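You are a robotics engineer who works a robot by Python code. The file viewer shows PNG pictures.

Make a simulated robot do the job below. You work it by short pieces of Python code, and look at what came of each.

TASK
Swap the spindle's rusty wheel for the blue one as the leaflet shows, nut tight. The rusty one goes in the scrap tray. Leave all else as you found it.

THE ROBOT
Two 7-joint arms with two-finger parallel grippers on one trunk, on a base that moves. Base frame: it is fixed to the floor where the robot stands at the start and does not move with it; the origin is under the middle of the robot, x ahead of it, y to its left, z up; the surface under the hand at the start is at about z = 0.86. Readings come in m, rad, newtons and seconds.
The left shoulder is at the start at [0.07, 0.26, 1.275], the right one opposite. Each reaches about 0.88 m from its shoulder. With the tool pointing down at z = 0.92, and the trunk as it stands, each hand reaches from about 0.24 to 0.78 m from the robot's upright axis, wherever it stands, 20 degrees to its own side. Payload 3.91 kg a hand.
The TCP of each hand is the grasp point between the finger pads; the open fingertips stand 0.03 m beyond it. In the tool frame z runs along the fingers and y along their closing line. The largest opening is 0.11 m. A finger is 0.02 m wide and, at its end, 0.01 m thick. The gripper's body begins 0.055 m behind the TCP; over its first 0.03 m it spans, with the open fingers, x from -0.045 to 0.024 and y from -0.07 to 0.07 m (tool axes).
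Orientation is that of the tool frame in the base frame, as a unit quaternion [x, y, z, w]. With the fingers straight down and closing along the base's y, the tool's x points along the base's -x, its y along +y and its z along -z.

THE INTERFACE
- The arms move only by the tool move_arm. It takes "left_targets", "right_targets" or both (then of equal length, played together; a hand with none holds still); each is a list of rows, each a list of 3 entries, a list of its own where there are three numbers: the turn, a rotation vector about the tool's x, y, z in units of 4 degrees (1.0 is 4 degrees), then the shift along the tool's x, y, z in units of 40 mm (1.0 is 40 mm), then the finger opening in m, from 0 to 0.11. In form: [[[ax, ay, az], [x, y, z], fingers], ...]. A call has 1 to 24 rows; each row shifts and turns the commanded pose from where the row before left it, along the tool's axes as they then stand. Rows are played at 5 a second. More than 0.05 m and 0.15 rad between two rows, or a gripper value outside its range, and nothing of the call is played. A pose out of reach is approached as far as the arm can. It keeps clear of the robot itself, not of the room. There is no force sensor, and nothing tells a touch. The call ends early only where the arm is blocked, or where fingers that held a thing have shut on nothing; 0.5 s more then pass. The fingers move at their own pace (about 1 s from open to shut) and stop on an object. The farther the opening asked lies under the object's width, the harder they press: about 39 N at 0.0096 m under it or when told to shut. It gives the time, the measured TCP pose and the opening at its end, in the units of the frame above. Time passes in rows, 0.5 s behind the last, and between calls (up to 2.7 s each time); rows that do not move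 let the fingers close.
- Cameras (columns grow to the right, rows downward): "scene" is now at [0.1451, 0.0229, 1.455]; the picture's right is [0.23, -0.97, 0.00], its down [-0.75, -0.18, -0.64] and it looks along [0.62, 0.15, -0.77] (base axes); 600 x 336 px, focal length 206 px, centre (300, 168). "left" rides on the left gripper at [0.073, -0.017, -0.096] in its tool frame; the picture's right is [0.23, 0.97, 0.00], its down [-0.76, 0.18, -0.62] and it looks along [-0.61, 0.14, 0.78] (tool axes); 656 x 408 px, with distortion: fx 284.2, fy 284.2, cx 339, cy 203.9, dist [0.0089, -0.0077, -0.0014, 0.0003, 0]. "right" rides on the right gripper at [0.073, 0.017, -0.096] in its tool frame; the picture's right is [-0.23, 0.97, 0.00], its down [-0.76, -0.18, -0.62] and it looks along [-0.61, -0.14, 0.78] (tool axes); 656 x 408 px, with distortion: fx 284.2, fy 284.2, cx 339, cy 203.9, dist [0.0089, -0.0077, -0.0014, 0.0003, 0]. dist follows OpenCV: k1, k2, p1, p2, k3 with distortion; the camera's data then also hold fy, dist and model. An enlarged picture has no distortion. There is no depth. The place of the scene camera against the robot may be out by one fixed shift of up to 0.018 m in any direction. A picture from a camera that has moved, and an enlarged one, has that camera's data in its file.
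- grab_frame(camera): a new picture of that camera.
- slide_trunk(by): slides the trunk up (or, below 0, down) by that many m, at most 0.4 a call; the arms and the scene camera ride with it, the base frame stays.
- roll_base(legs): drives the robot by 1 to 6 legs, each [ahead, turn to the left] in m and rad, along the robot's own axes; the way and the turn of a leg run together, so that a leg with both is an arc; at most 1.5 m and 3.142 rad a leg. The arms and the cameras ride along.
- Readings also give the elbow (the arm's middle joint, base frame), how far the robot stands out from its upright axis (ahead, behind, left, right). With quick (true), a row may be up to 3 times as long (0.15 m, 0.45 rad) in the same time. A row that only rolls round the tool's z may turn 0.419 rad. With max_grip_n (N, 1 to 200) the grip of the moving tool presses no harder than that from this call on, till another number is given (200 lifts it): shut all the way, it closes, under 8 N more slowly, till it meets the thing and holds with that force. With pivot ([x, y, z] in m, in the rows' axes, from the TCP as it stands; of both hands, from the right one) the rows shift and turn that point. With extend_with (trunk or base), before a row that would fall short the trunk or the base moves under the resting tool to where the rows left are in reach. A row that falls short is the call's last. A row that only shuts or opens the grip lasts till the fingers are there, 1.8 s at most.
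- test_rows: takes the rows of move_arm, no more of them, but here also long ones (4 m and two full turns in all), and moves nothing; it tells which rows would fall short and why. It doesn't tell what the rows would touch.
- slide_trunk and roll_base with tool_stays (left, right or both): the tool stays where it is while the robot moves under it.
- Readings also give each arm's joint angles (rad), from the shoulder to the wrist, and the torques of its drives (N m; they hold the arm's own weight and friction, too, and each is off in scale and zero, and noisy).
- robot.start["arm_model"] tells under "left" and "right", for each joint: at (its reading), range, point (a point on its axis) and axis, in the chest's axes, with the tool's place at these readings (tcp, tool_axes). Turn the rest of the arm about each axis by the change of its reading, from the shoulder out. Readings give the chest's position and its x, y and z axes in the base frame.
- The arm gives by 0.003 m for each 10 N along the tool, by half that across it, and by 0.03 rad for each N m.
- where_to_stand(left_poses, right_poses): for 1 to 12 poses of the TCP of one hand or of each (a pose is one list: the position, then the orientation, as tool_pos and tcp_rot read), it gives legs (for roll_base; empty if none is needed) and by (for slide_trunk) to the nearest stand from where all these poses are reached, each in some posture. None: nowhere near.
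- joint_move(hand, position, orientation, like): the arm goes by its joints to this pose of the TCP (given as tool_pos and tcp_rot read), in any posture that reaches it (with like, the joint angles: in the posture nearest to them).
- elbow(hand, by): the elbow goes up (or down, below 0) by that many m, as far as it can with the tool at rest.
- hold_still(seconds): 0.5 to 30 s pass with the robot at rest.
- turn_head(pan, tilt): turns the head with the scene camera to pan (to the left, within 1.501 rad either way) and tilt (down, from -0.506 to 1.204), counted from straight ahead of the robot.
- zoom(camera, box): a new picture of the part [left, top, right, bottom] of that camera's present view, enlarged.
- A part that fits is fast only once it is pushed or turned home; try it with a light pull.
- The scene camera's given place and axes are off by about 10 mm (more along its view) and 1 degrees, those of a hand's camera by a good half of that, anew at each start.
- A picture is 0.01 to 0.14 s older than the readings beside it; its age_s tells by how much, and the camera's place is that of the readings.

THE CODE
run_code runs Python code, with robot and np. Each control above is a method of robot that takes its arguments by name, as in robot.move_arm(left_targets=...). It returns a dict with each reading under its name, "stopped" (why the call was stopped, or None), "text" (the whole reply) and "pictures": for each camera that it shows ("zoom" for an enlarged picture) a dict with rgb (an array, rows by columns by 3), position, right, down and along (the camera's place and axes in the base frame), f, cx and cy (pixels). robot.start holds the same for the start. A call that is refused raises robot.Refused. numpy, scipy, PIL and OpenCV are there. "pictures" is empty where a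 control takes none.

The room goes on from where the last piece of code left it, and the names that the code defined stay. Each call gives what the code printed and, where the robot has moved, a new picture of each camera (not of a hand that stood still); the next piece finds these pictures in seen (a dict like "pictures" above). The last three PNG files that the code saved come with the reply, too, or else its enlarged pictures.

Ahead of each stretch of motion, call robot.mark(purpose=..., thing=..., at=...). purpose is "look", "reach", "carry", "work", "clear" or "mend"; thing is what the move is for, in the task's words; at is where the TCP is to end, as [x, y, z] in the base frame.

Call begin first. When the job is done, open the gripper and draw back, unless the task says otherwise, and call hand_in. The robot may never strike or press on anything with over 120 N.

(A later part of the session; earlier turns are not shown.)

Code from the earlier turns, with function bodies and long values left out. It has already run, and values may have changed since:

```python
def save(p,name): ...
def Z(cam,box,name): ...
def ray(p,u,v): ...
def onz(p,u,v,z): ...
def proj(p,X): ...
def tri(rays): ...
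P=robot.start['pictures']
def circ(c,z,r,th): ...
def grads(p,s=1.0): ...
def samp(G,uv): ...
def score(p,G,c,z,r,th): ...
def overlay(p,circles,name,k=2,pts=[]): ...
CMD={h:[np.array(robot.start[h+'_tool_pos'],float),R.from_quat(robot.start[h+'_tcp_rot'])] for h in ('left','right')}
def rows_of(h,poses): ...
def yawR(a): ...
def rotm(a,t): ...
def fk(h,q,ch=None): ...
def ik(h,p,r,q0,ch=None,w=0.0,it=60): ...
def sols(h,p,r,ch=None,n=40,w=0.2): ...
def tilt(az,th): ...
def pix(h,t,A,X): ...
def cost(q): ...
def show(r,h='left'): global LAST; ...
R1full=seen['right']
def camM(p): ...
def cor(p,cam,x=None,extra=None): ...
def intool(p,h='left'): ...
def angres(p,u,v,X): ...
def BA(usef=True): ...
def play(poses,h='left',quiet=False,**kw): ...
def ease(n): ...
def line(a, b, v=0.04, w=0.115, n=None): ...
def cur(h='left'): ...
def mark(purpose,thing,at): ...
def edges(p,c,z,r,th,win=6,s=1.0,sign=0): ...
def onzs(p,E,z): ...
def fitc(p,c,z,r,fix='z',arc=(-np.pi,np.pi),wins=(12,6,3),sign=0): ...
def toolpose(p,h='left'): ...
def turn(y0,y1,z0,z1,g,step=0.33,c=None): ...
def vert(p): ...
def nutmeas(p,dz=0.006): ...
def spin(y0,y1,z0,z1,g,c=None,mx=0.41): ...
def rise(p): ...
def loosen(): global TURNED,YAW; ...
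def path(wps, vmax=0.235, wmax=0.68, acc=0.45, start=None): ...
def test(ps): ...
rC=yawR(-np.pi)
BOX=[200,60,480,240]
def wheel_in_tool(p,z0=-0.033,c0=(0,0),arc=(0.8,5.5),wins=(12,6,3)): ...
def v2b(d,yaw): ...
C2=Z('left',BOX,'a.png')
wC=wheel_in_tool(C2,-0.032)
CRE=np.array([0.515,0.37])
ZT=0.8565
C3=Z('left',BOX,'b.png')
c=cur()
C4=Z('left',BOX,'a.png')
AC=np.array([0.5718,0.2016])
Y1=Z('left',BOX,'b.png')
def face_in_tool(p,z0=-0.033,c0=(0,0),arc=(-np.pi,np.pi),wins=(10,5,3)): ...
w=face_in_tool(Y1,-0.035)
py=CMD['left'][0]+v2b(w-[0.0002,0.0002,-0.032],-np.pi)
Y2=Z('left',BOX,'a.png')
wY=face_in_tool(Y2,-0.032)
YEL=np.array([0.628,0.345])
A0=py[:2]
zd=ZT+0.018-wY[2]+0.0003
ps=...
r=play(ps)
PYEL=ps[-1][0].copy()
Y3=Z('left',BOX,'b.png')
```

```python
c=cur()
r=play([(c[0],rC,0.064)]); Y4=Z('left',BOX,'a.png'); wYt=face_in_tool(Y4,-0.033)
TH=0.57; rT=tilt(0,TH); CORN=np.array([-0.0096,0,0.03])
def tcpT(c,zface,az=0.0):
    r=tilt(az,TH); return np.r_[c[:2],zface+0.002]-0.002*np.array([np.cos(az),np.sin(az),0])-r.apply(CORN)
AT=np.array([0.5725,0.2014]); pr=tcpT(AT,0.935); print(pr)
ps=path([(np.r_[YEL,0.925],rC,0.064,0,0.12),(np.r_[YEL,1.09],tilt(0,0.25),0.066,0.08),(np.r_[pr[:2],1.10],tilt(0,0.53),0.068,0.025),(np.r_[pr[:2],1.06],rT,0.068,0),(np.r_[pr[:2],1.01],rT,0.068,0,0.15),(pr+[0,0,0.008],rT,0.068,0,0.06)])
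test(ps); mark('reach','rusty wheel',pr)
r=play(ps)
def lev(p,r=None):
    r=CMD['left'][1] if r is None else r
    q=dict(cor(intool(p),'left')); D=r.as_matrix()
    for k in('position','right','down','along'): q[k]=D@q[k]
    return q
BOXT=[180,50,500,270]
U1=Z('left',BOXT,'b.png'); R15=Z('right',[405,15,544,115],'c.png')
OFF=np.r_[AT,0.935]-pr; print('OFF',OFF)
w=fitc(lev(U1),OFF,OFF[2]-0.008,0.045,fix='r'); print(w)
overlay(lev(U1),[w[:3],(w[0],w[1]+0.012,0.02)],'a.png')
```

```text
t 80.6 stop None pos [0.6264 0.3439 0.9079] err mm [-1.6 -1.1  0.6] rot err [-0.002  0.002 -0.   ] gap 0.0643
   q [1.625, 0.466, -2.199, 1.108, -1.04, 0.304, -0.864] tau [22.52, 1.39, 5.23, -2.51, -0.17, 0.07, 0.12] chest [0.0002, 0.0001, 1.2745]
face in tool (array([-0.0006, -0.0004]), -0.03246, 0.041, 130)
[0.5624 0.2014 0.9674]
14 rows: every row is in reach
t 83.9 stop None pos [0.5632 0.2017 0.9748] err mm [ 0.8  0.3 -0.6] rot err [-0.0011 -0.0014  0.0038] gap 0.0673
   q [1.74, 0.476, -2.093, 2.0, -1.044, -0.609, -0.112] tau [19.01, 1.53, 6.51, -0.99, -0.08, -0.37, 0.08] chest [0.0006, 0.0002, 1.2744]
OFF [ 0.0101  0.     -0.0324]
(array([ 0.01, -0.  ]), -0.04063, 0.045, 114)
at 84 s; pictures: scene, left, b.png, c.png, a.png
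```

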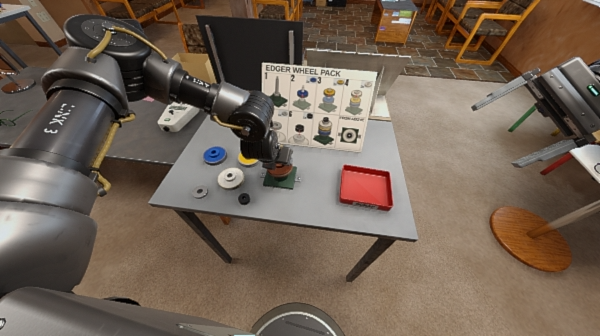

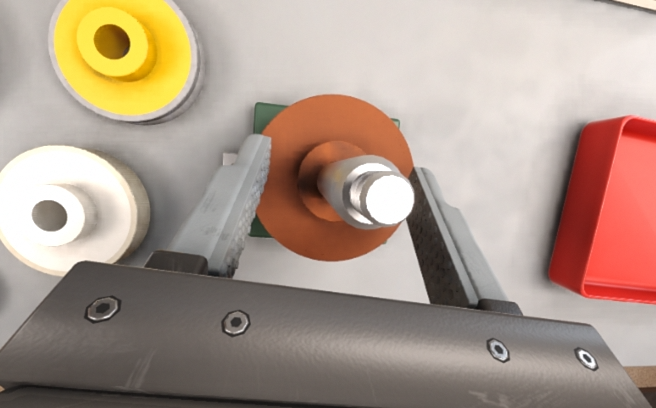

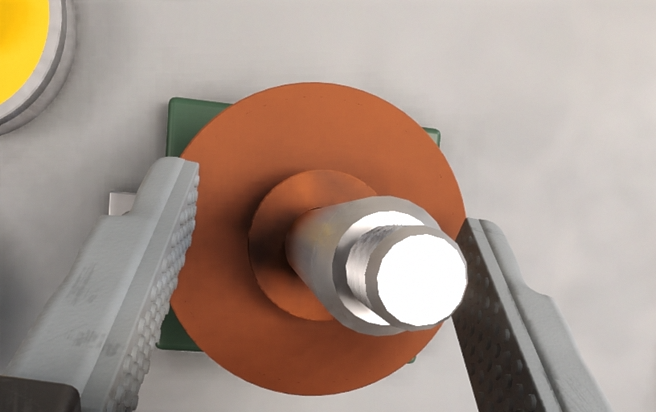

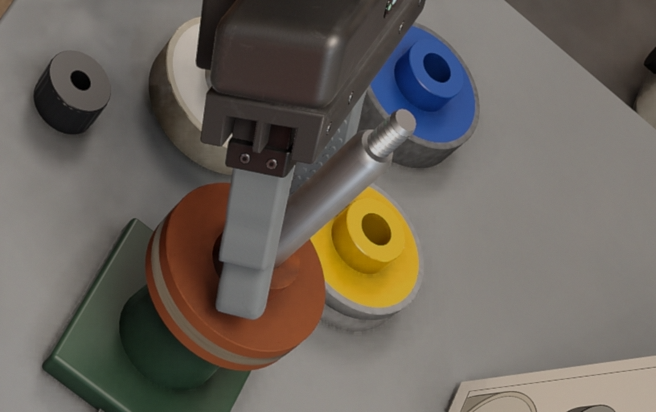

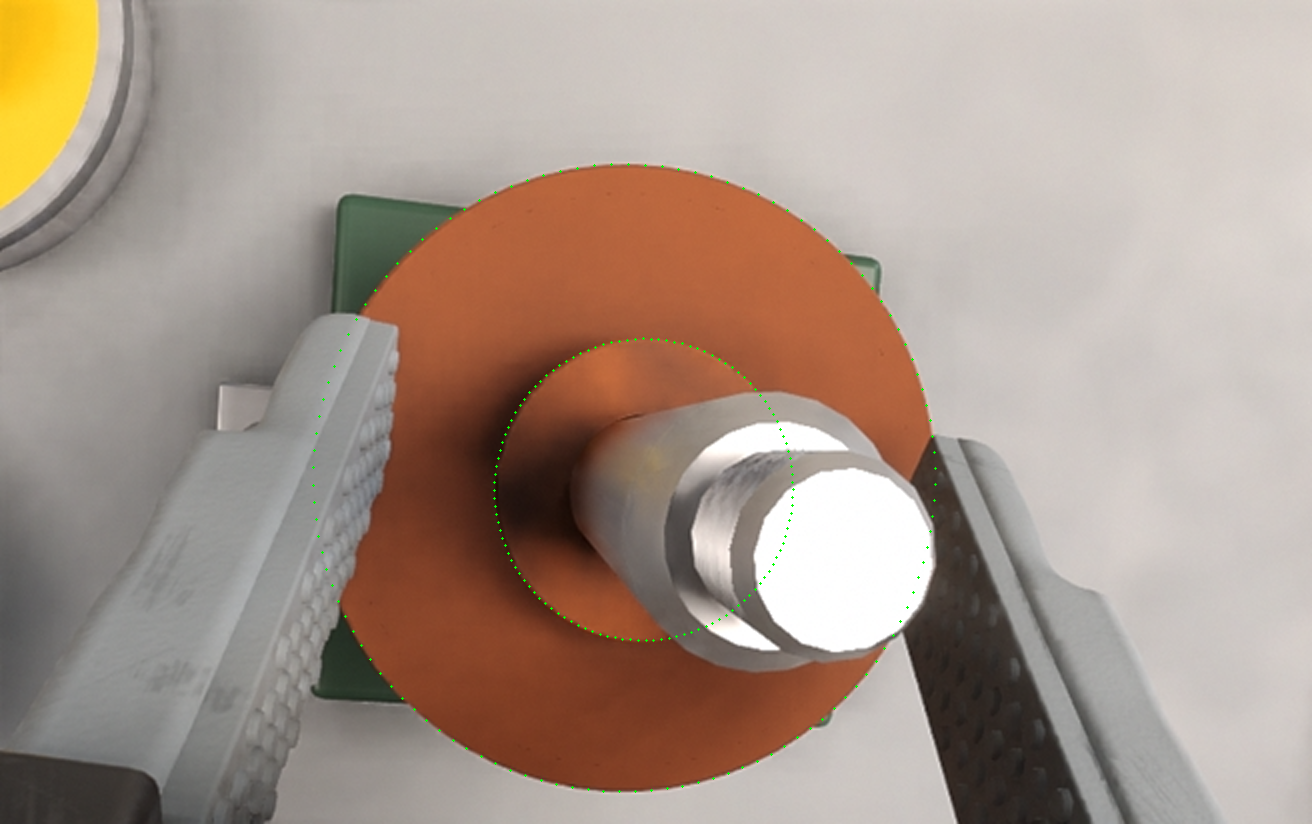

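```python
mark('reach','rusty wheel',pr)
r=play([(pr+[0,0,0.002],rT,0.058),(pr,rT,0.052),(pr,rT,0.0)])
U2=Z('left',BOXT,'b.png'); R16=Z('right',[405,15,544,115],'c.png')
wU=fitc(lev(U2),OFF,OFF[2],0.045,fix='r'); print(wU, 'stud',fitc(lev(U2),wU[0],wU[1]+0.0975,0.0052,wins=(10,5,3)))
pr0,pr1,psn=cor(P['right'],'right'),cor(R1full,'right'),cor(P['scene'],'scene')
TC=[tri([ray(pr0,*a),ray(pr1,*b),ray(psn,*c)]) for a,b,c in [((198,105),(311,222),(394,208)),((306,72),(364,149),(339,199)),((333,167),(425,194),(342,165)),((243,187),(383,268),(390,171))]]
for t in TC: print(t)
print(np.mean([t[0] for t in TC],0))
RT=Z('right',[300,140,440,275],'a.png')
```

```text
t 85.3 stop None pos [0.5633 0.2009 0.969 ] err mm [ 0.9 -0.5  1.6] rot err [-0.0019 -0.0039 -0.0006] gap 0.0394
   q [1.723, 0.478, -2.094, 1.99, -1.03, -0.625, -0.134] tau [18.03, 0.79, 6.86, -1.15, 0.25, 0.21, -0.02] chest [0.0002, 0.0003, 1.2744]
(array([ 0.0098, -0.0002]), -0.03346, 0.045, 115) stud (array([ 0.0097, -0.0002]), 0.06404, 0.00496, 160)
(array([ 0.5239, -0.1921,  0.8857]), [np.float64(0.0033159880915124397), np.float64(0.0010417629282770402), np.float64(0.0024909968386923826)])
(array([ 0.5164, -0.0182,  0.8834]), [np.float64(0.004122120578422728), np.float64(0.0026732329502184115), np.float64(0.0016700944420525274)])
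(array([ 0.6643, -0.0129,  0.8911]), [np.float64(0.003347654150965849), np.float64(0.0005821466149968523), np.float64(0.003044979200799812)])
(array([ 0.6686, -0.1808,  0.8986]), [np.float64(0.0009525353933705971), np.float64(0.0005918543342018676), np.float64(0.0006826020437692308)])
[ 0.5933 -0.101   0.8897]
at 85 s; pictures: scene, left, b.png, c.png, a.png
```

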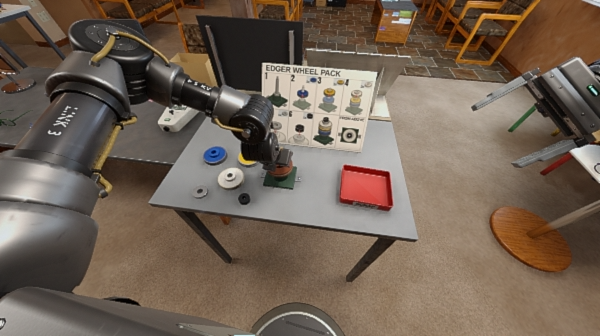

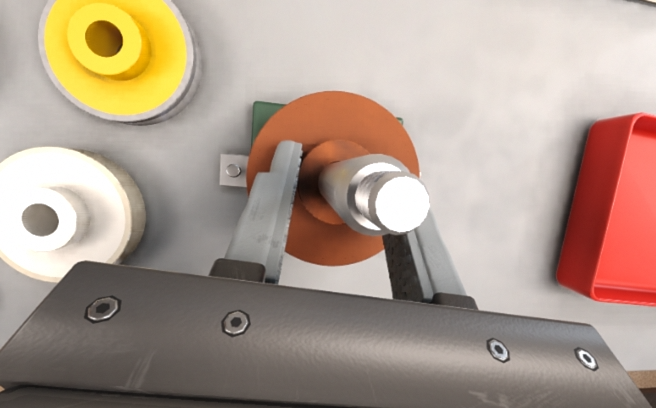

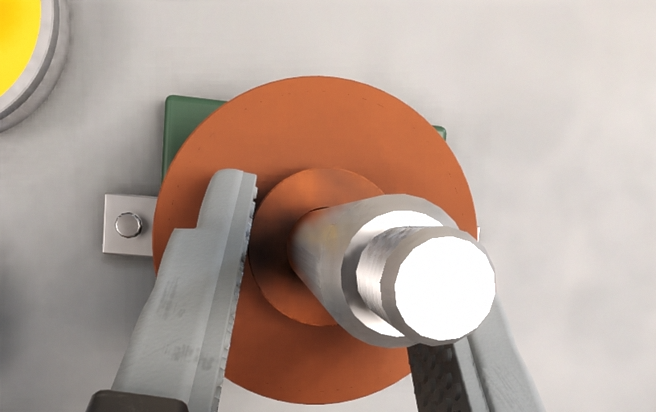

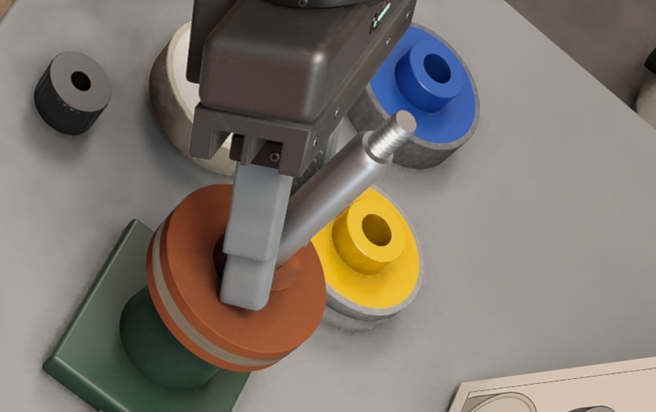

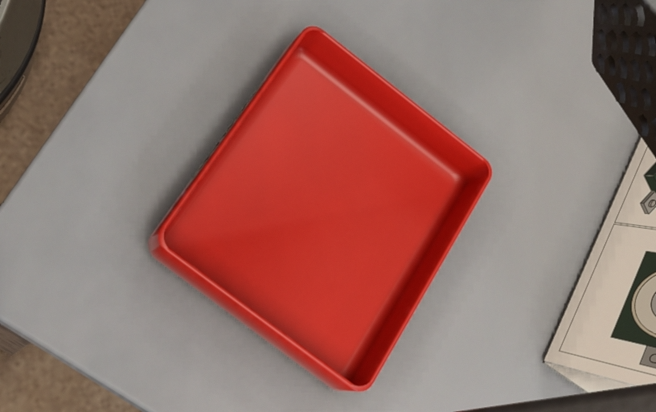

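```python
AZ=-0.4; rS=tilt(AZ,TH); pt=tcpT([0.592,-0.092],0.8605+0.018+0.001,AZ); print(pt)
ps=path([(pr+[0,0,0.015],rT,0,0,0.04),(np.r_[pr[:2],1.07],rT,0,0,0.07),(np.r_[pr[:2],1.125],rT,0,0.03),(np.r_[0.57,0.11,1.12],tilt(-0.12,TH),0,0.06),(np.r_[pt[:2],1.01],rS,0,0.06),(pt+[0,0,0.022],rS,0,0),(pt,rS,0,0,0.05)])
test(ps); mark('carry','rusty wheel',pt)
r=play(ps)
U3=Z('left',BOXT,'b.png'); print(fitc(lev(U3,rT),OFF,OFF[2],0.045,fix='r'))
RT=Z('right',[300,140,440,275],'a.png'); R17=Z('right',[395,25,534,135],'c.png')
```

```text
[ 0.5827 -0.0881  0.9119]
22 rows: every row is in reach
t 90.1 stop None pos [ 0.5845 -0.0887  0.9126] err mm [ 1.8 -0.6  0.7] rot err [0.0028 0.0008 0.0043] gap 0.0394
   q [1.567, -0.168, -2.091, 1.37, -0.826, -0.426, -0.443] tau [21.88, 1.32, 7.42, -2.57, 0.34, -0.47, 0.0] chest [0.001, 0.0002, 1.275]
(array([ 0.0099, -0.0002]), -0.03333, 0.045, 115)
at 90 s; pictures: scene, left, b.png, a.png, c.png
```

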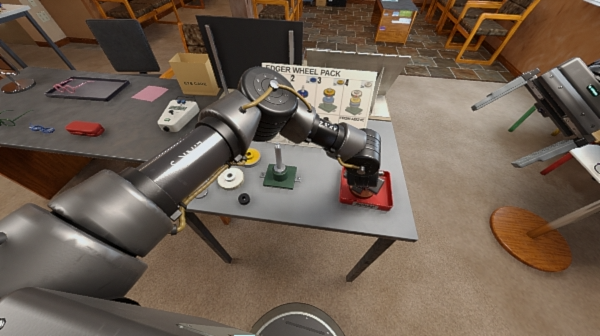

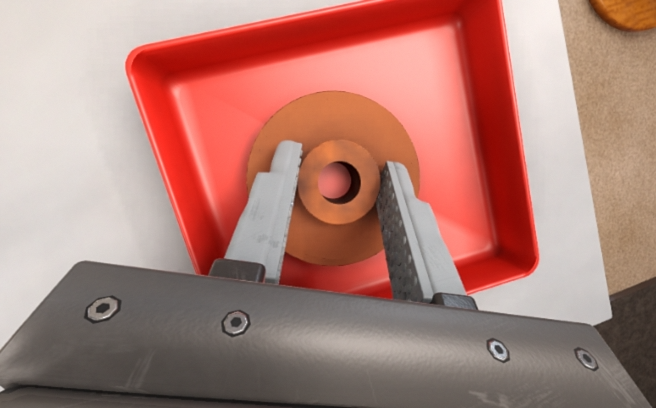

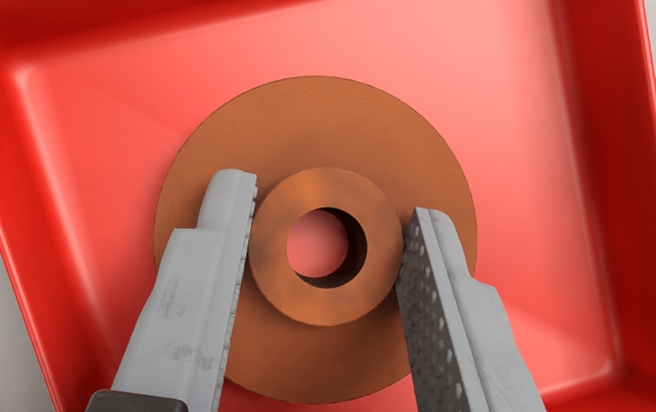

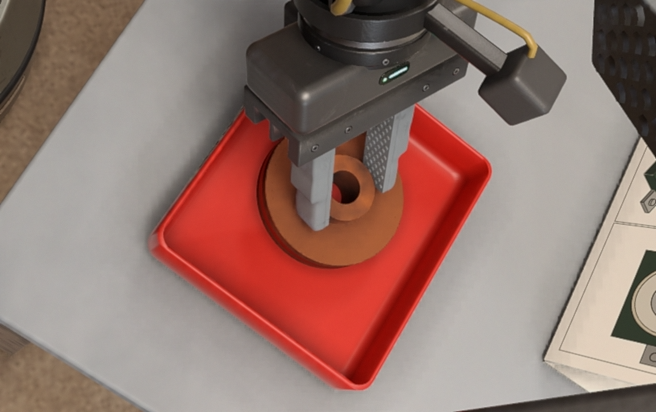

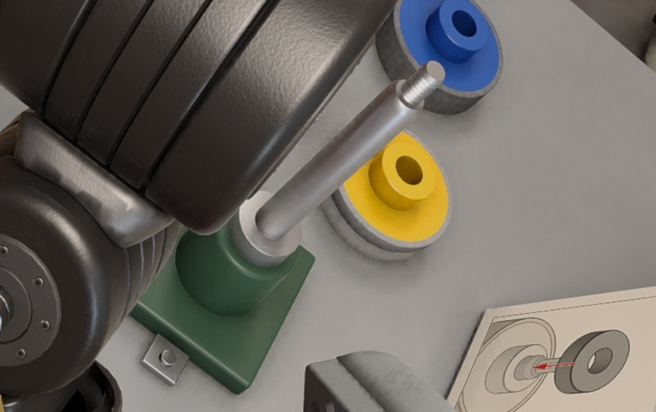

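```python
mark('clear','rusty wheel',pt+[0,0,0.03])
r=play([(pt-[0,0,0.001],rS,0),(pt-[0,0,0.001],rS,0.066)])
U4=Z('left',BOXT,'b.png'); print(fitc(lev(U4,rT),OFF,OFF[2],0.045,fix='r'))
pb=tcpT([0.6045,0.4793],0.8748)
ps=path([(pt+[0,0,0.02],rS,0.066,0,0.12),(np.r_[pt[:2],1.0],rS,0.066,0.06),(np.r_[0.565,0.08,1.10],tilt(-0.25,TH),0.068,0.06),(np.r_[0.57,0.32,1.10],tilt(-0.1,TH),0.07,0.06),(np.r_[pb[:2],1.0],rT,0.07,0.06),(pb+[0,0,0.03],rT,0.07,0),(pb+[0,0,0.007],rT,0.07,0,0.07)])
test(ps); mark('reach','blue wheel',pb)
r=play(ps)
B1=Z('left',BOXT,'c.png'); w=fitc(lev(B1),OFF,OFF[2]-0.007,0.041,fix='r',wins=(10,5,3)); print(w)
overlay(lev(B1),[w[:3],(w[0],w[1],0.045),(w[0],w[1]+0.012,0.02)],'a.png')
```

```text
t 90.9 stop None pos [ 0.5839 -0.0879  0.9128] err mm [1.2 0.2 1.9] rot err [ 0.0006 -0.0007  0.0038] gap 0.0661
   q [1.566, -0.166, -2.091, 1.37, -0.824, -0.428, -0.447] tau [19.78, 0.58, 6.48, -0.97, 0.36, 0.04, -0.01] chest [-0.0001, -0.0, 1.2755]
(array([ 0.0106, -0.004 ]), -0.03346, 0.045, 112)
20 rows: every row is in reach
t 95.4 stop None pos [0.5942 0.4793 0.9139] err mm [-0.2  0.  -0.3] rot err [-0.0046 -0.0039 -0.0055] gap 0.0691
   q [1.599, 1.066, -2.145, 1.625, -0.513, -0.297, -1.105] tau [16.36, 1.01, 7.85, -1.22, 0.8, -0.06, 0.06] chest [0.0002, -0.0, 1.2754]
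(array([0.0103, 0.0011]), -0.03888, 0.041, 137)
at 95 s; pictures: scene, left, b.png, c.png, a.png
```

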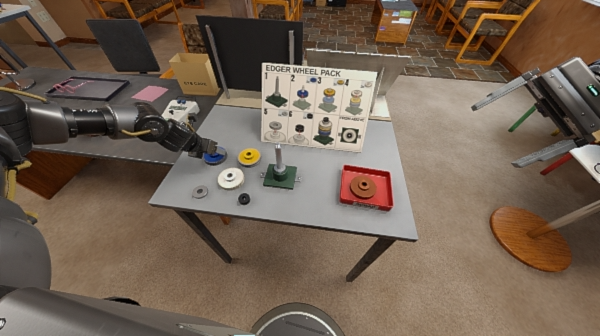

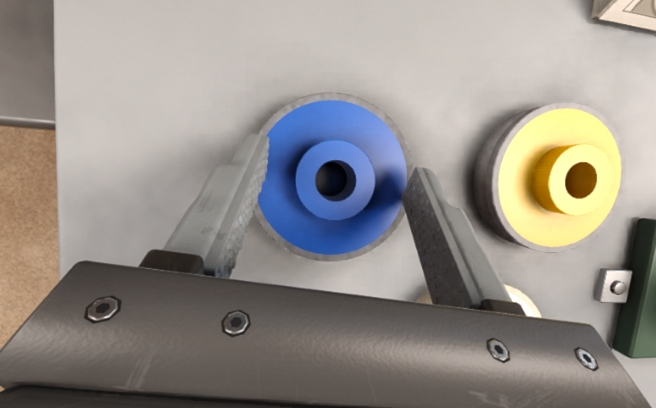

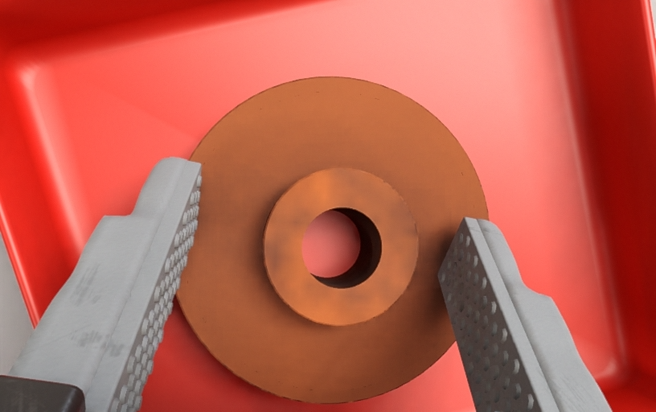

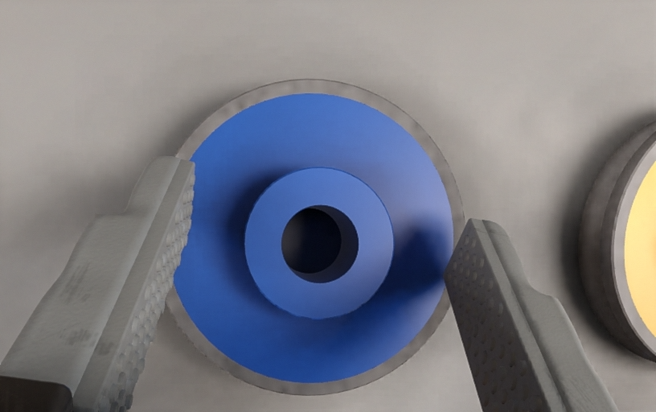

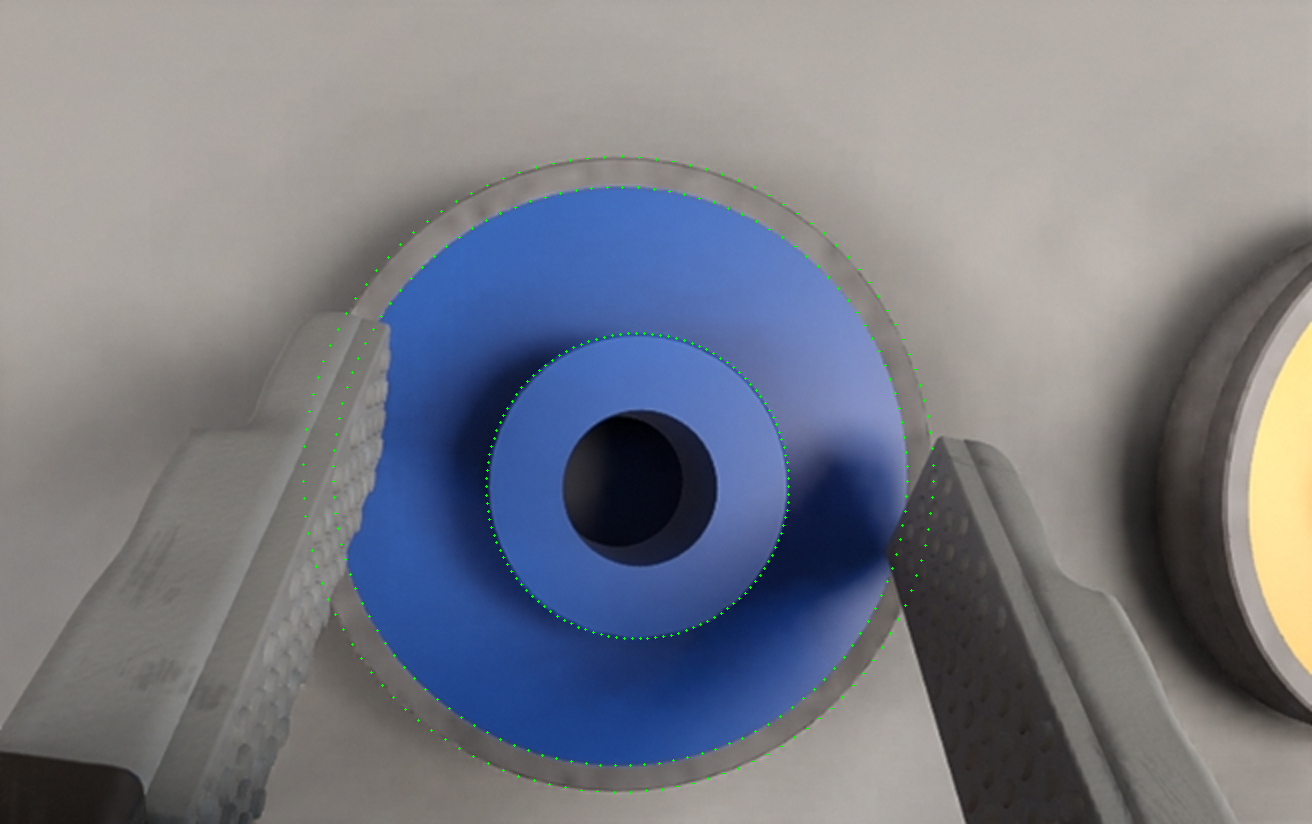

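```python
pb=CMD['left'][0]+np.r_[w[0],w[1]]-[0.0099,-0.0002,-0.0327]; print(pb)
mark('reach','blue wheel',pb)
r=play([(pb+[0,0,0.002],rT,0.06),(pb,rT,0.052),(pb,rT,0.0)])
B2=Z('left',BOXT,'b.png'); wB=fitc(lev(B2),OFF,OFF[2],0.041,fix='r',wins=(10,5,3)); print(wB)
assert 0.034<r['left_finger_gap']<0.043
A0=pr[:2]+wU[0]-wB[0]
ps=path([(pb+[0,0,0.02],rT,0,0,0.1),(np.r_[pb[:2],1.11],rT,0,0.14),(np.r_[A0,1.118],rT,0,0.022),(np.r_[A0,1.092],rT,0,0,0.08)])
test(ps); mark('carry','blue wheel',np.r_[A0,0.968])
r=play(ps)
B3=Z('left',BOXT,'b.png'); wB=fitc(lev(B3),OFF,OFF[2],0.041,fix='r',wins=(10,5,3)); print(wB)
BOXH=[285,148,394,216]
B3h=Z('left',BOXH,'a.png'); R18=Z('right',[440,0,579,90],'c.png')
```

```text
[0.5948 0.4806 0.9081]
t 96.9 stop None pos [0.5963 0.4805 0.9082] err mm [ 1.5 -0.1  0.1] rot err [-0.003  -0.0039  0.0033] gap 0.0391
   q [1.581, 1.061, -2.143, 1.611, -0.501, -0.3, -1.103] tau [16.29, 0.61, 8.17, -0.89, 0.77, -0.11, -0.05] chest [-0.0003, -0.0001, 1.2753]
(array([ 0.0095, -0.0002]), -0.03303, 0.041, 120)
13 rows: every row is in reach
t 100.2 stop None pos [0.5629 0.1997 1.0929] err mm [ 0.2 -1.7  0.9] rot err [0.0019 0.0005 0.0006] gap 0.0391
   q [1.972, 0.51, -1.969, 2.087, -1.215, -0.361, -0.028] tau [20.47, 0.44, 8.15, -3.49, -0.19, -0.5, 0.03] chest [0.0011, -0.0003, 1.274]
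(array([ 0.0095, -0.0001]), -0.03303, 0.041, 116)
at 100 s; pictures: scene, left, b.png, a.png, c.png
```

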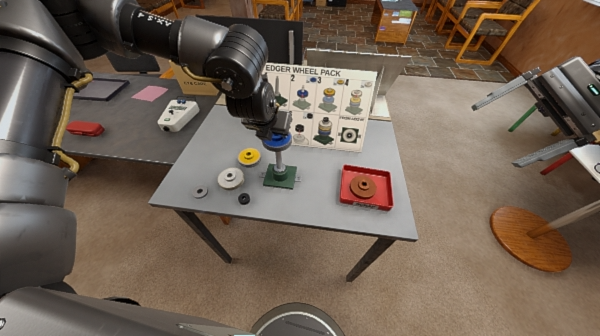

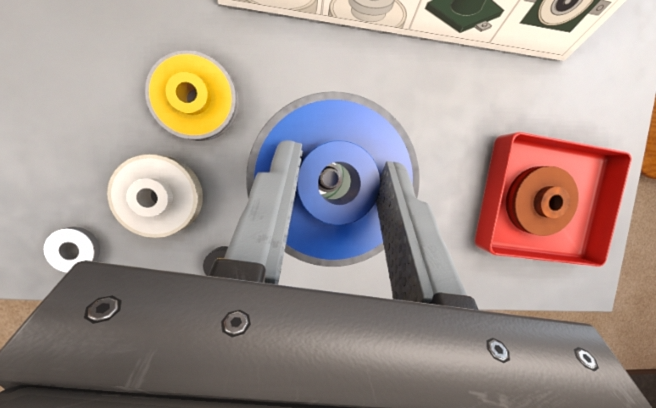

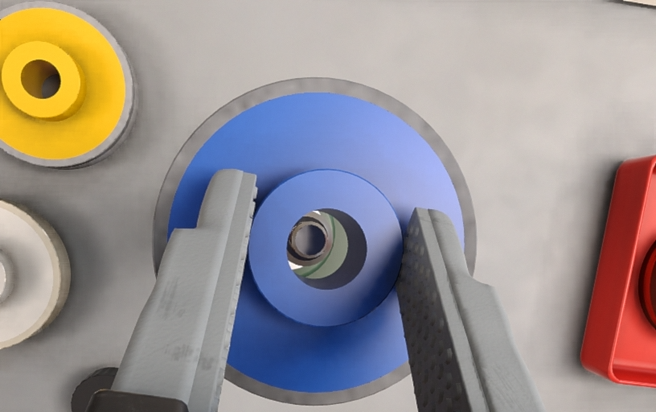

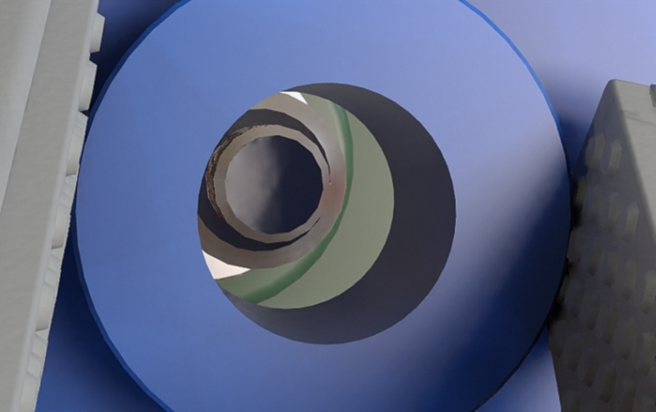

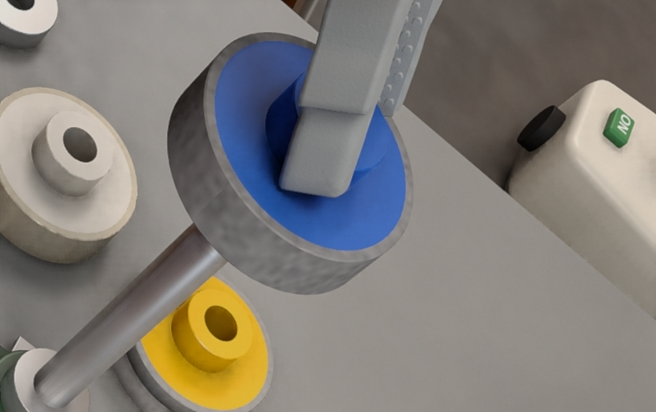

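```python
q=lev(B3h)
bt=fitc(q,wB[0],wB[1]+0.012,0.0102,wins=(8,4,3)); bb=fitc(q,wB[0],wB[1]-0.018,0.0102,arc=(1.2,5.1),wins=(8,4,3))
s0=onz(q,274,185,1.0325-1.0925); st=fitc(q,s0,s0[2],0.005,wins=(5,3))
print(bt,bb,st,s0)
overlay(q,[bt[:3],bb[:3],st[:3]],'a.png')
```

```text
(array([ 0.0095, -0.0002]), -0.02103, 0.01025, 158) (array([ 0.0094, -0.0003]), -0.05103, 0.01038, 156) (array([0.0106, 0.0003]), -0.06, 0.00495, 159) [ 0.0106  0.0002 -0.06  ]
at 100 s; pictures: a.png
```

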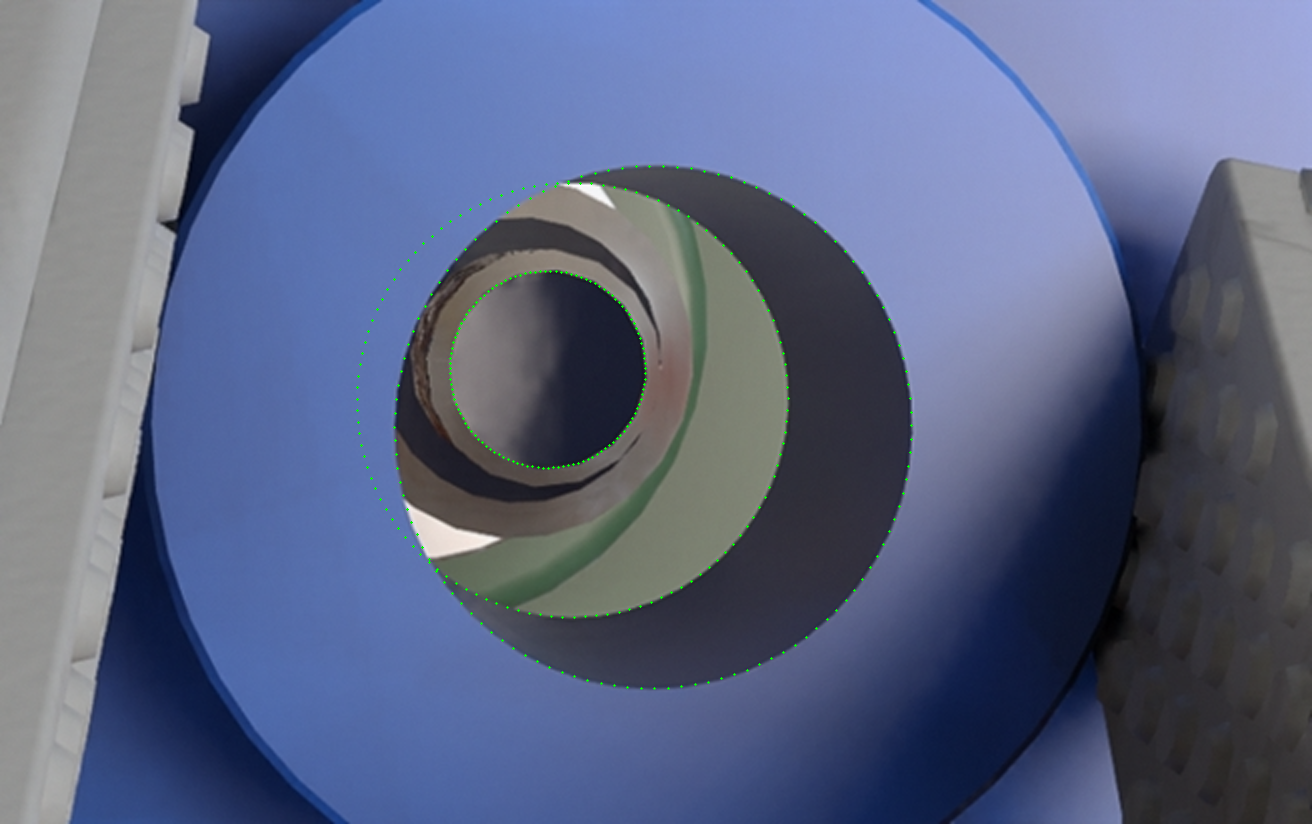

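```python
A1=A0+st[0]-bb[0]
mark('carry','blue wheel',np.r_[A1,0.968])
r=play(path([(np.r_[A1,1.08],rT,0,0,0.06),(np.r_[A1,1.054],rT,0,0,0.035)]))
B4=Z('left',BOXT,'b.png'); w4=fitc(lev(B4),OFF,OFF[2],0.041,fix='r',wins=(10,5,3)); print(w4)
assert r['left_tool_pos'][2]-1.054<0.0035 and abs(w4[1]-wB[1])<0.001
A2=(A0+A1)/2
r=play(path([(np.r_[A2,0.978],rT,0,0,0.07),(np.r_[A2,0.9662],rT,0,0,0.03)]))
B5=Z('left',BOXT,'a.png'); w5=fitc(lev(B5),OFF,OFF[2],0.041,fix='r',wins=(10,5,3)); print(w5,'stud',fitc(lev(B5),w5[0],w5[1]+0.0975,0.00496,fix='r',wins=(10,5,3)))
R19=Z('right',[405,15,544,115],'c.png')
```

```text
t 101.6 stop None pos [0.5635 0.2018 1.0551] err mm [-0.4 -0.2  1.1] rot err [-0.      0.0024  0.    ] gap 0.0391
   q [1.887, 0.506, -1.991, 2.068, -1.18, -0.447, -0.052] tau [20.52, 0.65, 7.87, -3.06, -0.23, -0.94, 0.09] chest [0.0013, 0.0001, 1.274]
(array([ 0.0094, -0.0001]), -0.03305, 0.041, 116)
t 103.6 stop None pos [0.5648 0.2008 0.9694] err mm [ 1.5 -0.9  3.2] rot err [-0.     -0.0039  0.    ] gap 0.0391
   q [1.703, 0.49, -2.056, 1.988, -1.058, -0.627, -0.143] tau [19.19, 0.02, 7.43, -0.98, -0.06, 0.01, 0.07] chest [-0.0, 0.0008, 1.273]
(array([ 0.0095, -0.0002]), -0.03303, 0.041, 110) stud (array([ 0.0091, -0.0002]), 0.06384, 0.00496, 160)
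at 104 s; pictures: scene, left, b.png, a.png, c.png
```

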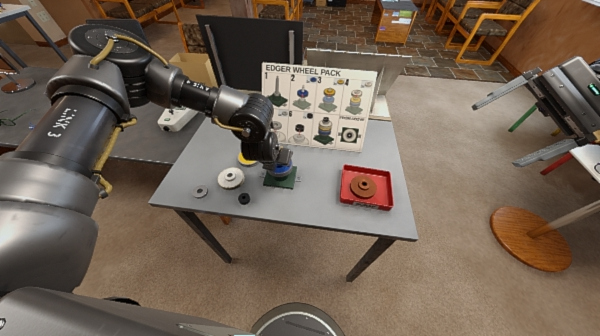

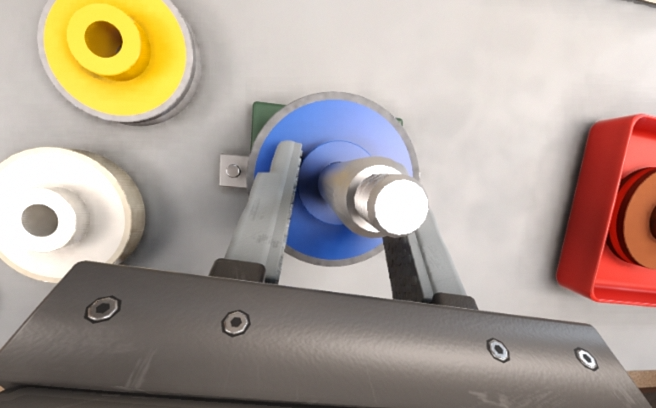

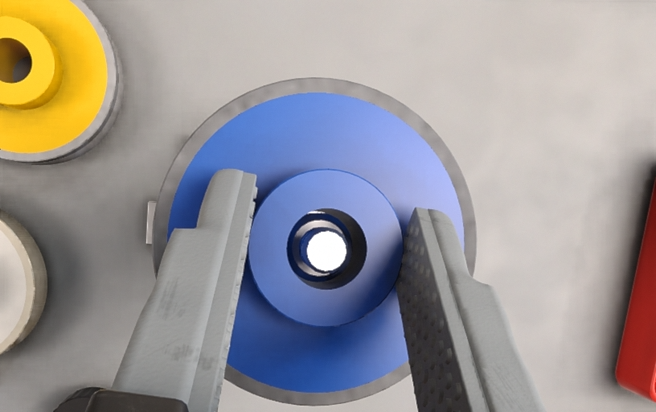

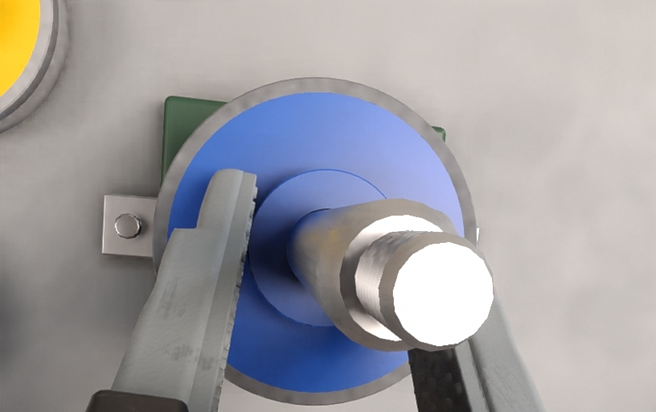

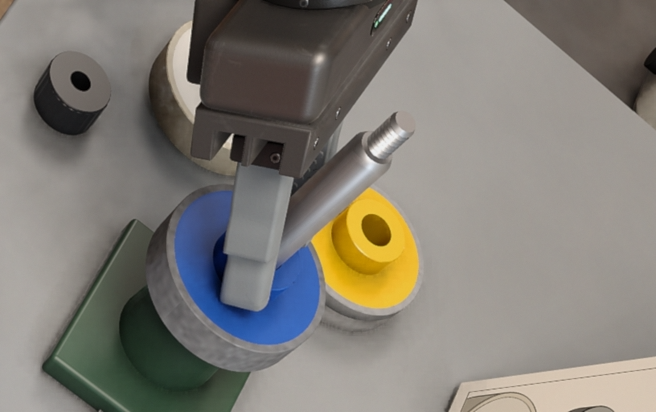

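```python
mark('clear','blue wheel',np.r_[A2,1.09])
r=play([(np.r_[A2,0.9675],rT,0),(np.r_[A2,0.9675],rT,0.066)])
p1=PYEL+v2b(wYt-[0.0002,0.0002,-0.0323],-np.pi)
ps=path([(np.r_[A2,0.985],rT,0.066,0,0.12),(np.r_[A2,1.06],rT,0.066,0),(np.r_[A2,1.10],tilt(0,0.53),0.066,0.025),(np.r_[p1[:2],1.09],tilt(0,0.25),0.066,0.08),(p1+[0,0,0.03],rC,0.066,0),(p1+[0,0,0.005],rC,0.066,0,0.07)])
test(ps); mark('reach','yellow wheel',p1)
r=play(ps)
Y5=Z('left',BOX,'b.png'); w=face_in_tool(Y5,-0.0375); R20=Z('right',[405,35,524,115],'c.png')
```

```text
t 104.4 stop None pos [0.5636 0.2004 0.968 ] err mm [ 0.3 -1.3  0.5] rot err [ 0.0006 -0.0039 -0.0019] gap 0.0665
   q [1.703, 0.489, -2.056, 1.988, -1.059, -0.627, -0.141] tau [18.62, 1.63, 6.02, -0.9, -0.17, -0.04, 0.03] chest [-0.0, 0.0005, 1.2729]
13 rows: every row is in reach
t 107.4 stop None pos [0.6279 0.3453 0.9118] err mm [-0.9 -0.3 -0.3] rot err [ 0.002 -0.002 -0.   ] gap 0.0665
   q [1.613, 0.476, -2.142, 1.096, -1.086, 0.274, -0.894] tau [22.39, 0.47, 5.28, -3.09, -0.01, 0.12, 0.07] chest [0.0003, 0.0, 1.2742]
face in tool (array([0.0012, 0.0001]), -0.03628, 0.041, 133)
at 107 s; pictures: scene, left, b.png, c.png
```

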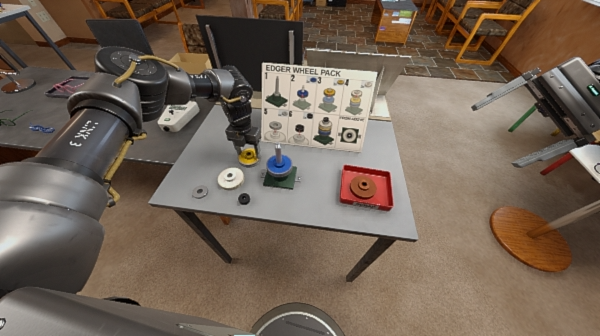

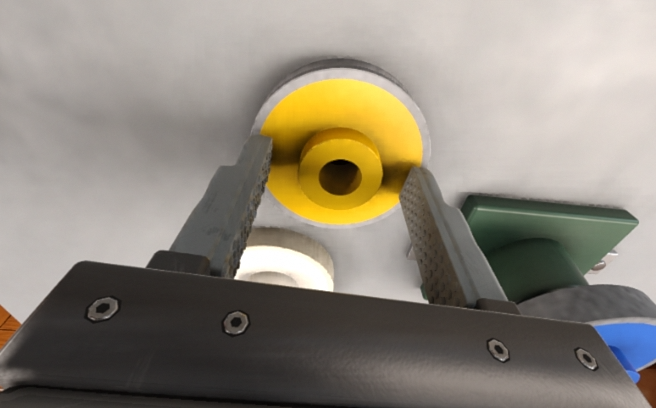

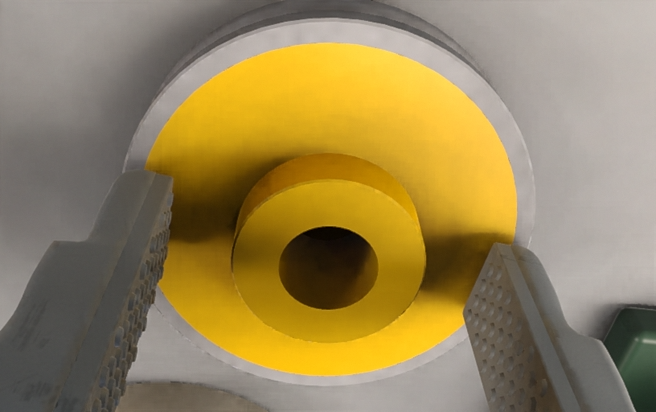

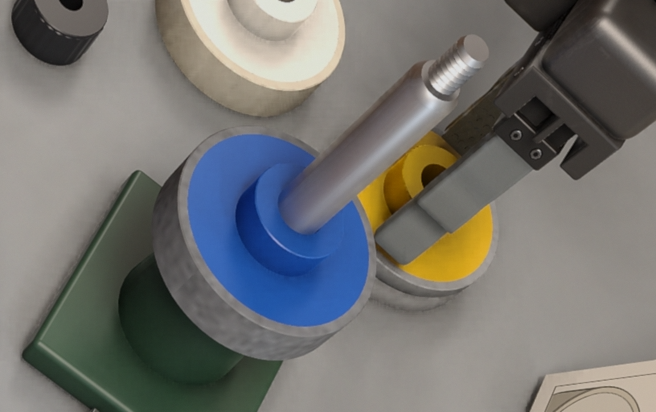

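```python
p1=CMD['left'][0]+v2b(w-[0.0002,0.0002,-0.032],-np.pi); print(p1)
mark('reach','yellow wheel',p1)
r=play([(p1,rC,0.054),(p1,rC,0.0)])
Y6=Z('left',BOX,'a.png'); wY=face_in_tool(Y6,-0.032)
assert 0.034<r['left_finger_gap']<0.043
A0=np.array([0.5724,0.2016])-v2b(wY-[0.0002,0.0002,0],-np.pi)[:2]
ps=path([(p1+[0,0,0.02],rC,0,0,0.1),(np.r_[p1[:2],1.115],rC,0,0.07),(np.r_[A0,1.118],rC,0,0.024),(np.r_[A0,1.088],rC,0,0,0.08)])
test(ps); mark('carry','yellow wheel',np.r_[A0,0.997])
r=play(ps)
Y7=Z('left',BOX,'a.png'); wY=face_in_tool(Y7,-0.032)
BOXU=[260,0,420,100]
Y7u=Z('left',BOXU,'b.png'); R21=Z('right',[420,0,579,110],'c.png')
S21=Z('scene',[245,120,315,190],'d.png')
zb=0.935-1.0885
overlay(vert(Y7u),[(wY,zb,0.045),(wY,zb,0.041),(wY,zb-0.018,0.045),(wY,wY[2],0.041)],'b.png')
```

```text
[0.6279 0.3457 0.9079]
t 108.1 stop None pos [0.6277 0.3455 0.9095] err mm [-0.2 -0.2  1.6] rot err [ 0.002  0.    -0.   ] gap 0.0394
   q [1.607, 0.478, -2.142, 1.096, -1.08, 0.271, -0.894] tau [22.64, 1.27, 5.68, -3.02, -0.05, 0.41, 0.02] chest [-0.0002, -0.0001, 1.2742]
face in tool (array([-0.0001,  0.0003]), -0.03293, 0.041, 124)
11 rows: every row is in reach
t 110.8 stop None pos [0.5727 0.2016 1.0877] err mm [ 0.6 -0.1 -0.3] rot err [ 0.002  0.    -0.   ] gap 0.0393
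   q [1.988, 0.367, -2.056, 1.569, -1.244, 0.387, -0.401] tau [23.05, 1.13, 7.91, -3.87, -0.18, 0.16, 0.01] chest [0.0004, -0.0001, 1.2737]
face in tool (array([-0.0001,  0.0003]), -0.03291, 0.041, 125)
at 111 s; pictures: scene, left, c.png, d.png, b.png
```

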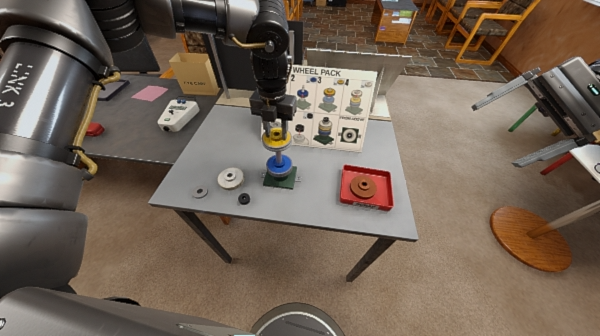

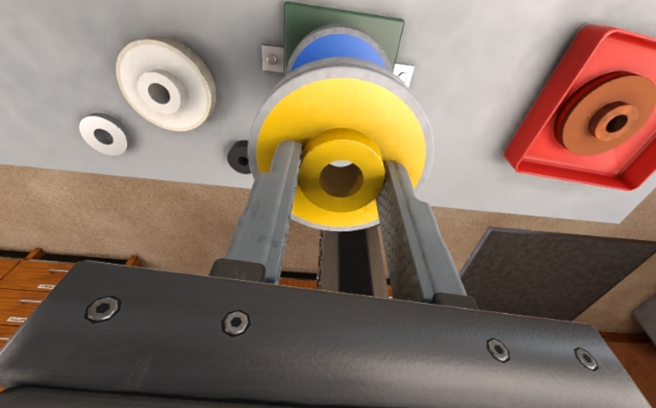

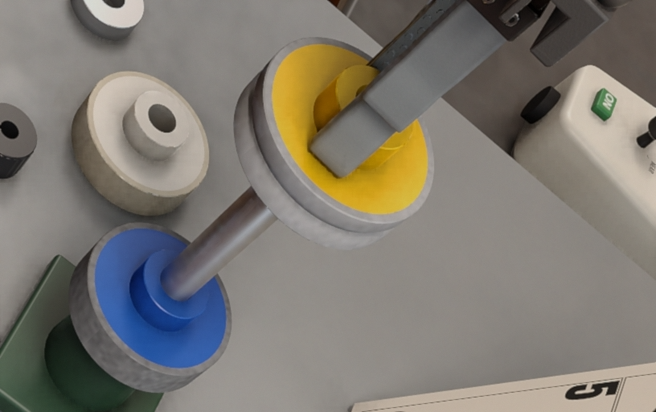

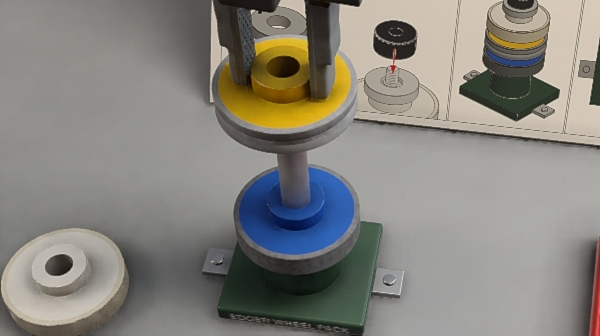

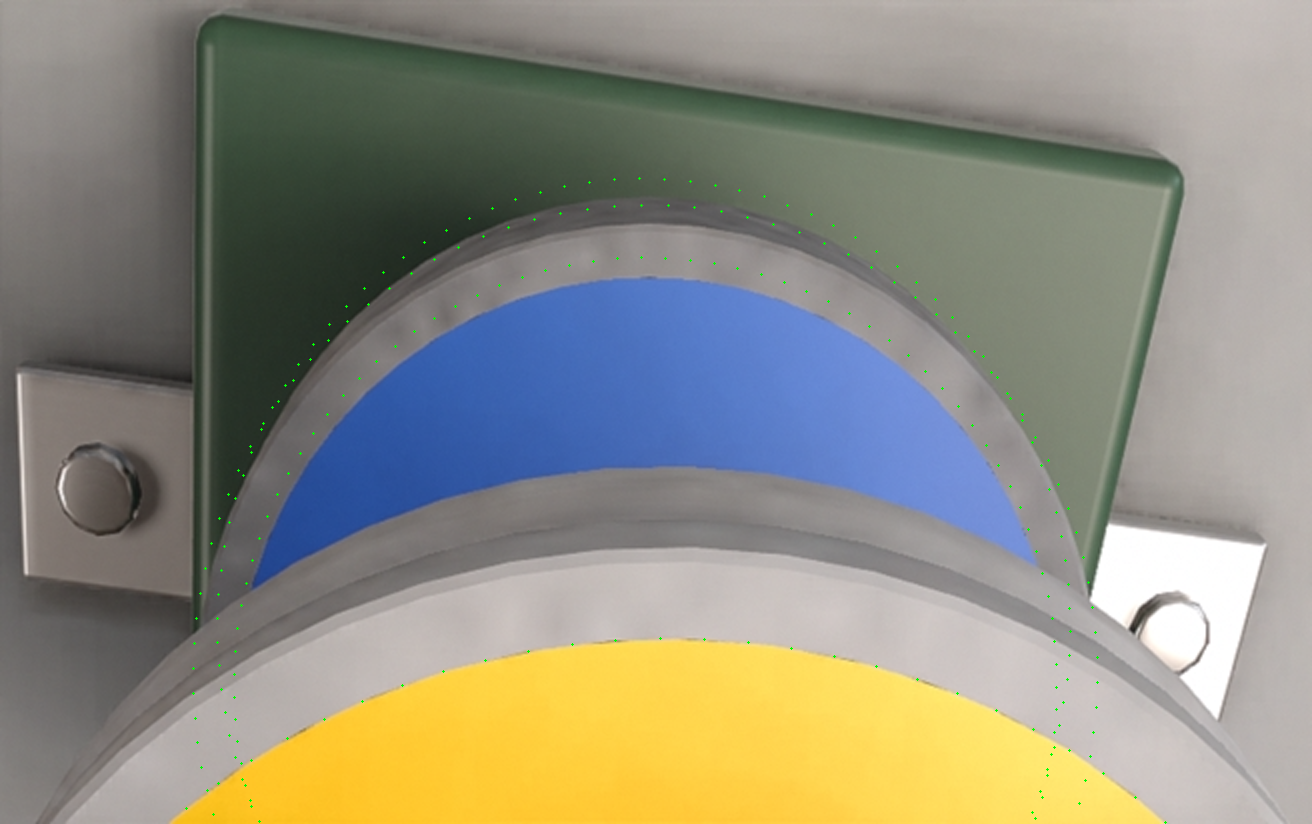

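```python
fb=fitc(vert(Y7u),wY[:2]+[0.0015,0],zb,0.041,fix='n',arc=(-1.1,1.1),wins=(8,4,3)); print('blue in tool',fb,'held',wY)
print('bolt ref Y2',onz(vert(Y2),120.5,57,0.866-0.9975),'C2',onz(vert(C2),141,31,0.866-1.0275),'Y1',onz(vert(Y1),122,55,0.866-1.0),'now',onz(vert(Y7u),49,244.5,0.866-1.0885))
for nm,p,cam in (('right',R21,'right'),('scene',S21,'scene')):
    q=cor(p,cam); a=fitc(q,[0.573,0.2015],0.935,0.041,wins=(8,4,2)); b=fitc(q,[0.574,0.2015],1.0555,0.041,wins=(8,4,2)); print(nm,a,b,b[0]-a[0])
q=cor(R20,'right'); a=fitc(q,[0.573,0.2015],0.935,0.041,wins=(8,4,2)); b=fitc(q,a[0],1.0325,0.005,wins=(4,2)); print('ref',a,b,b[0]-a[0])
Y7h=Z('left',[287,135,396,203],'a.png')
overlay(vert(Y7h),[(wY,wY[2]+0.012,0.01025),(wY,wY[2]-0.018,0.01025)],'a.png')
```

```text
blue in tool (array([0.0013, 0.0008]), -0.1535, 0.041, 160) held [-0.0001  0.0003 -0.0329]
bolt ref Y2 [ 0.0053 -0.0664 -0.1315] C2 [ 0.005  -0.0661 -0.1615] Y1 [ 0.0055 -0.0665 -0.134 ] now [ 0.0073 -0.0653 -0.2225]
right (array([0.5733, 0.2033]), 0.935, 0.04108, 129) (array([0.5755, 0.2044]), 1.0555, 0.04103, 95) [0.0023 0.001 ]
scene (array([0.5738, 0.2039]), 0.935, 0.043, 43) (array([0.5747, 0.2043]), 1.0555, 0.04313, 26) [0.0009 0.0004]
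ref (array([0.5735, 0.2034]), 0.935, 0.04107, 127) (array([0.5736, 0.2028]), 1.0325, 0.00493, 149) [ 0.     -0.0006]
at 111 s; pictures: a.png
```

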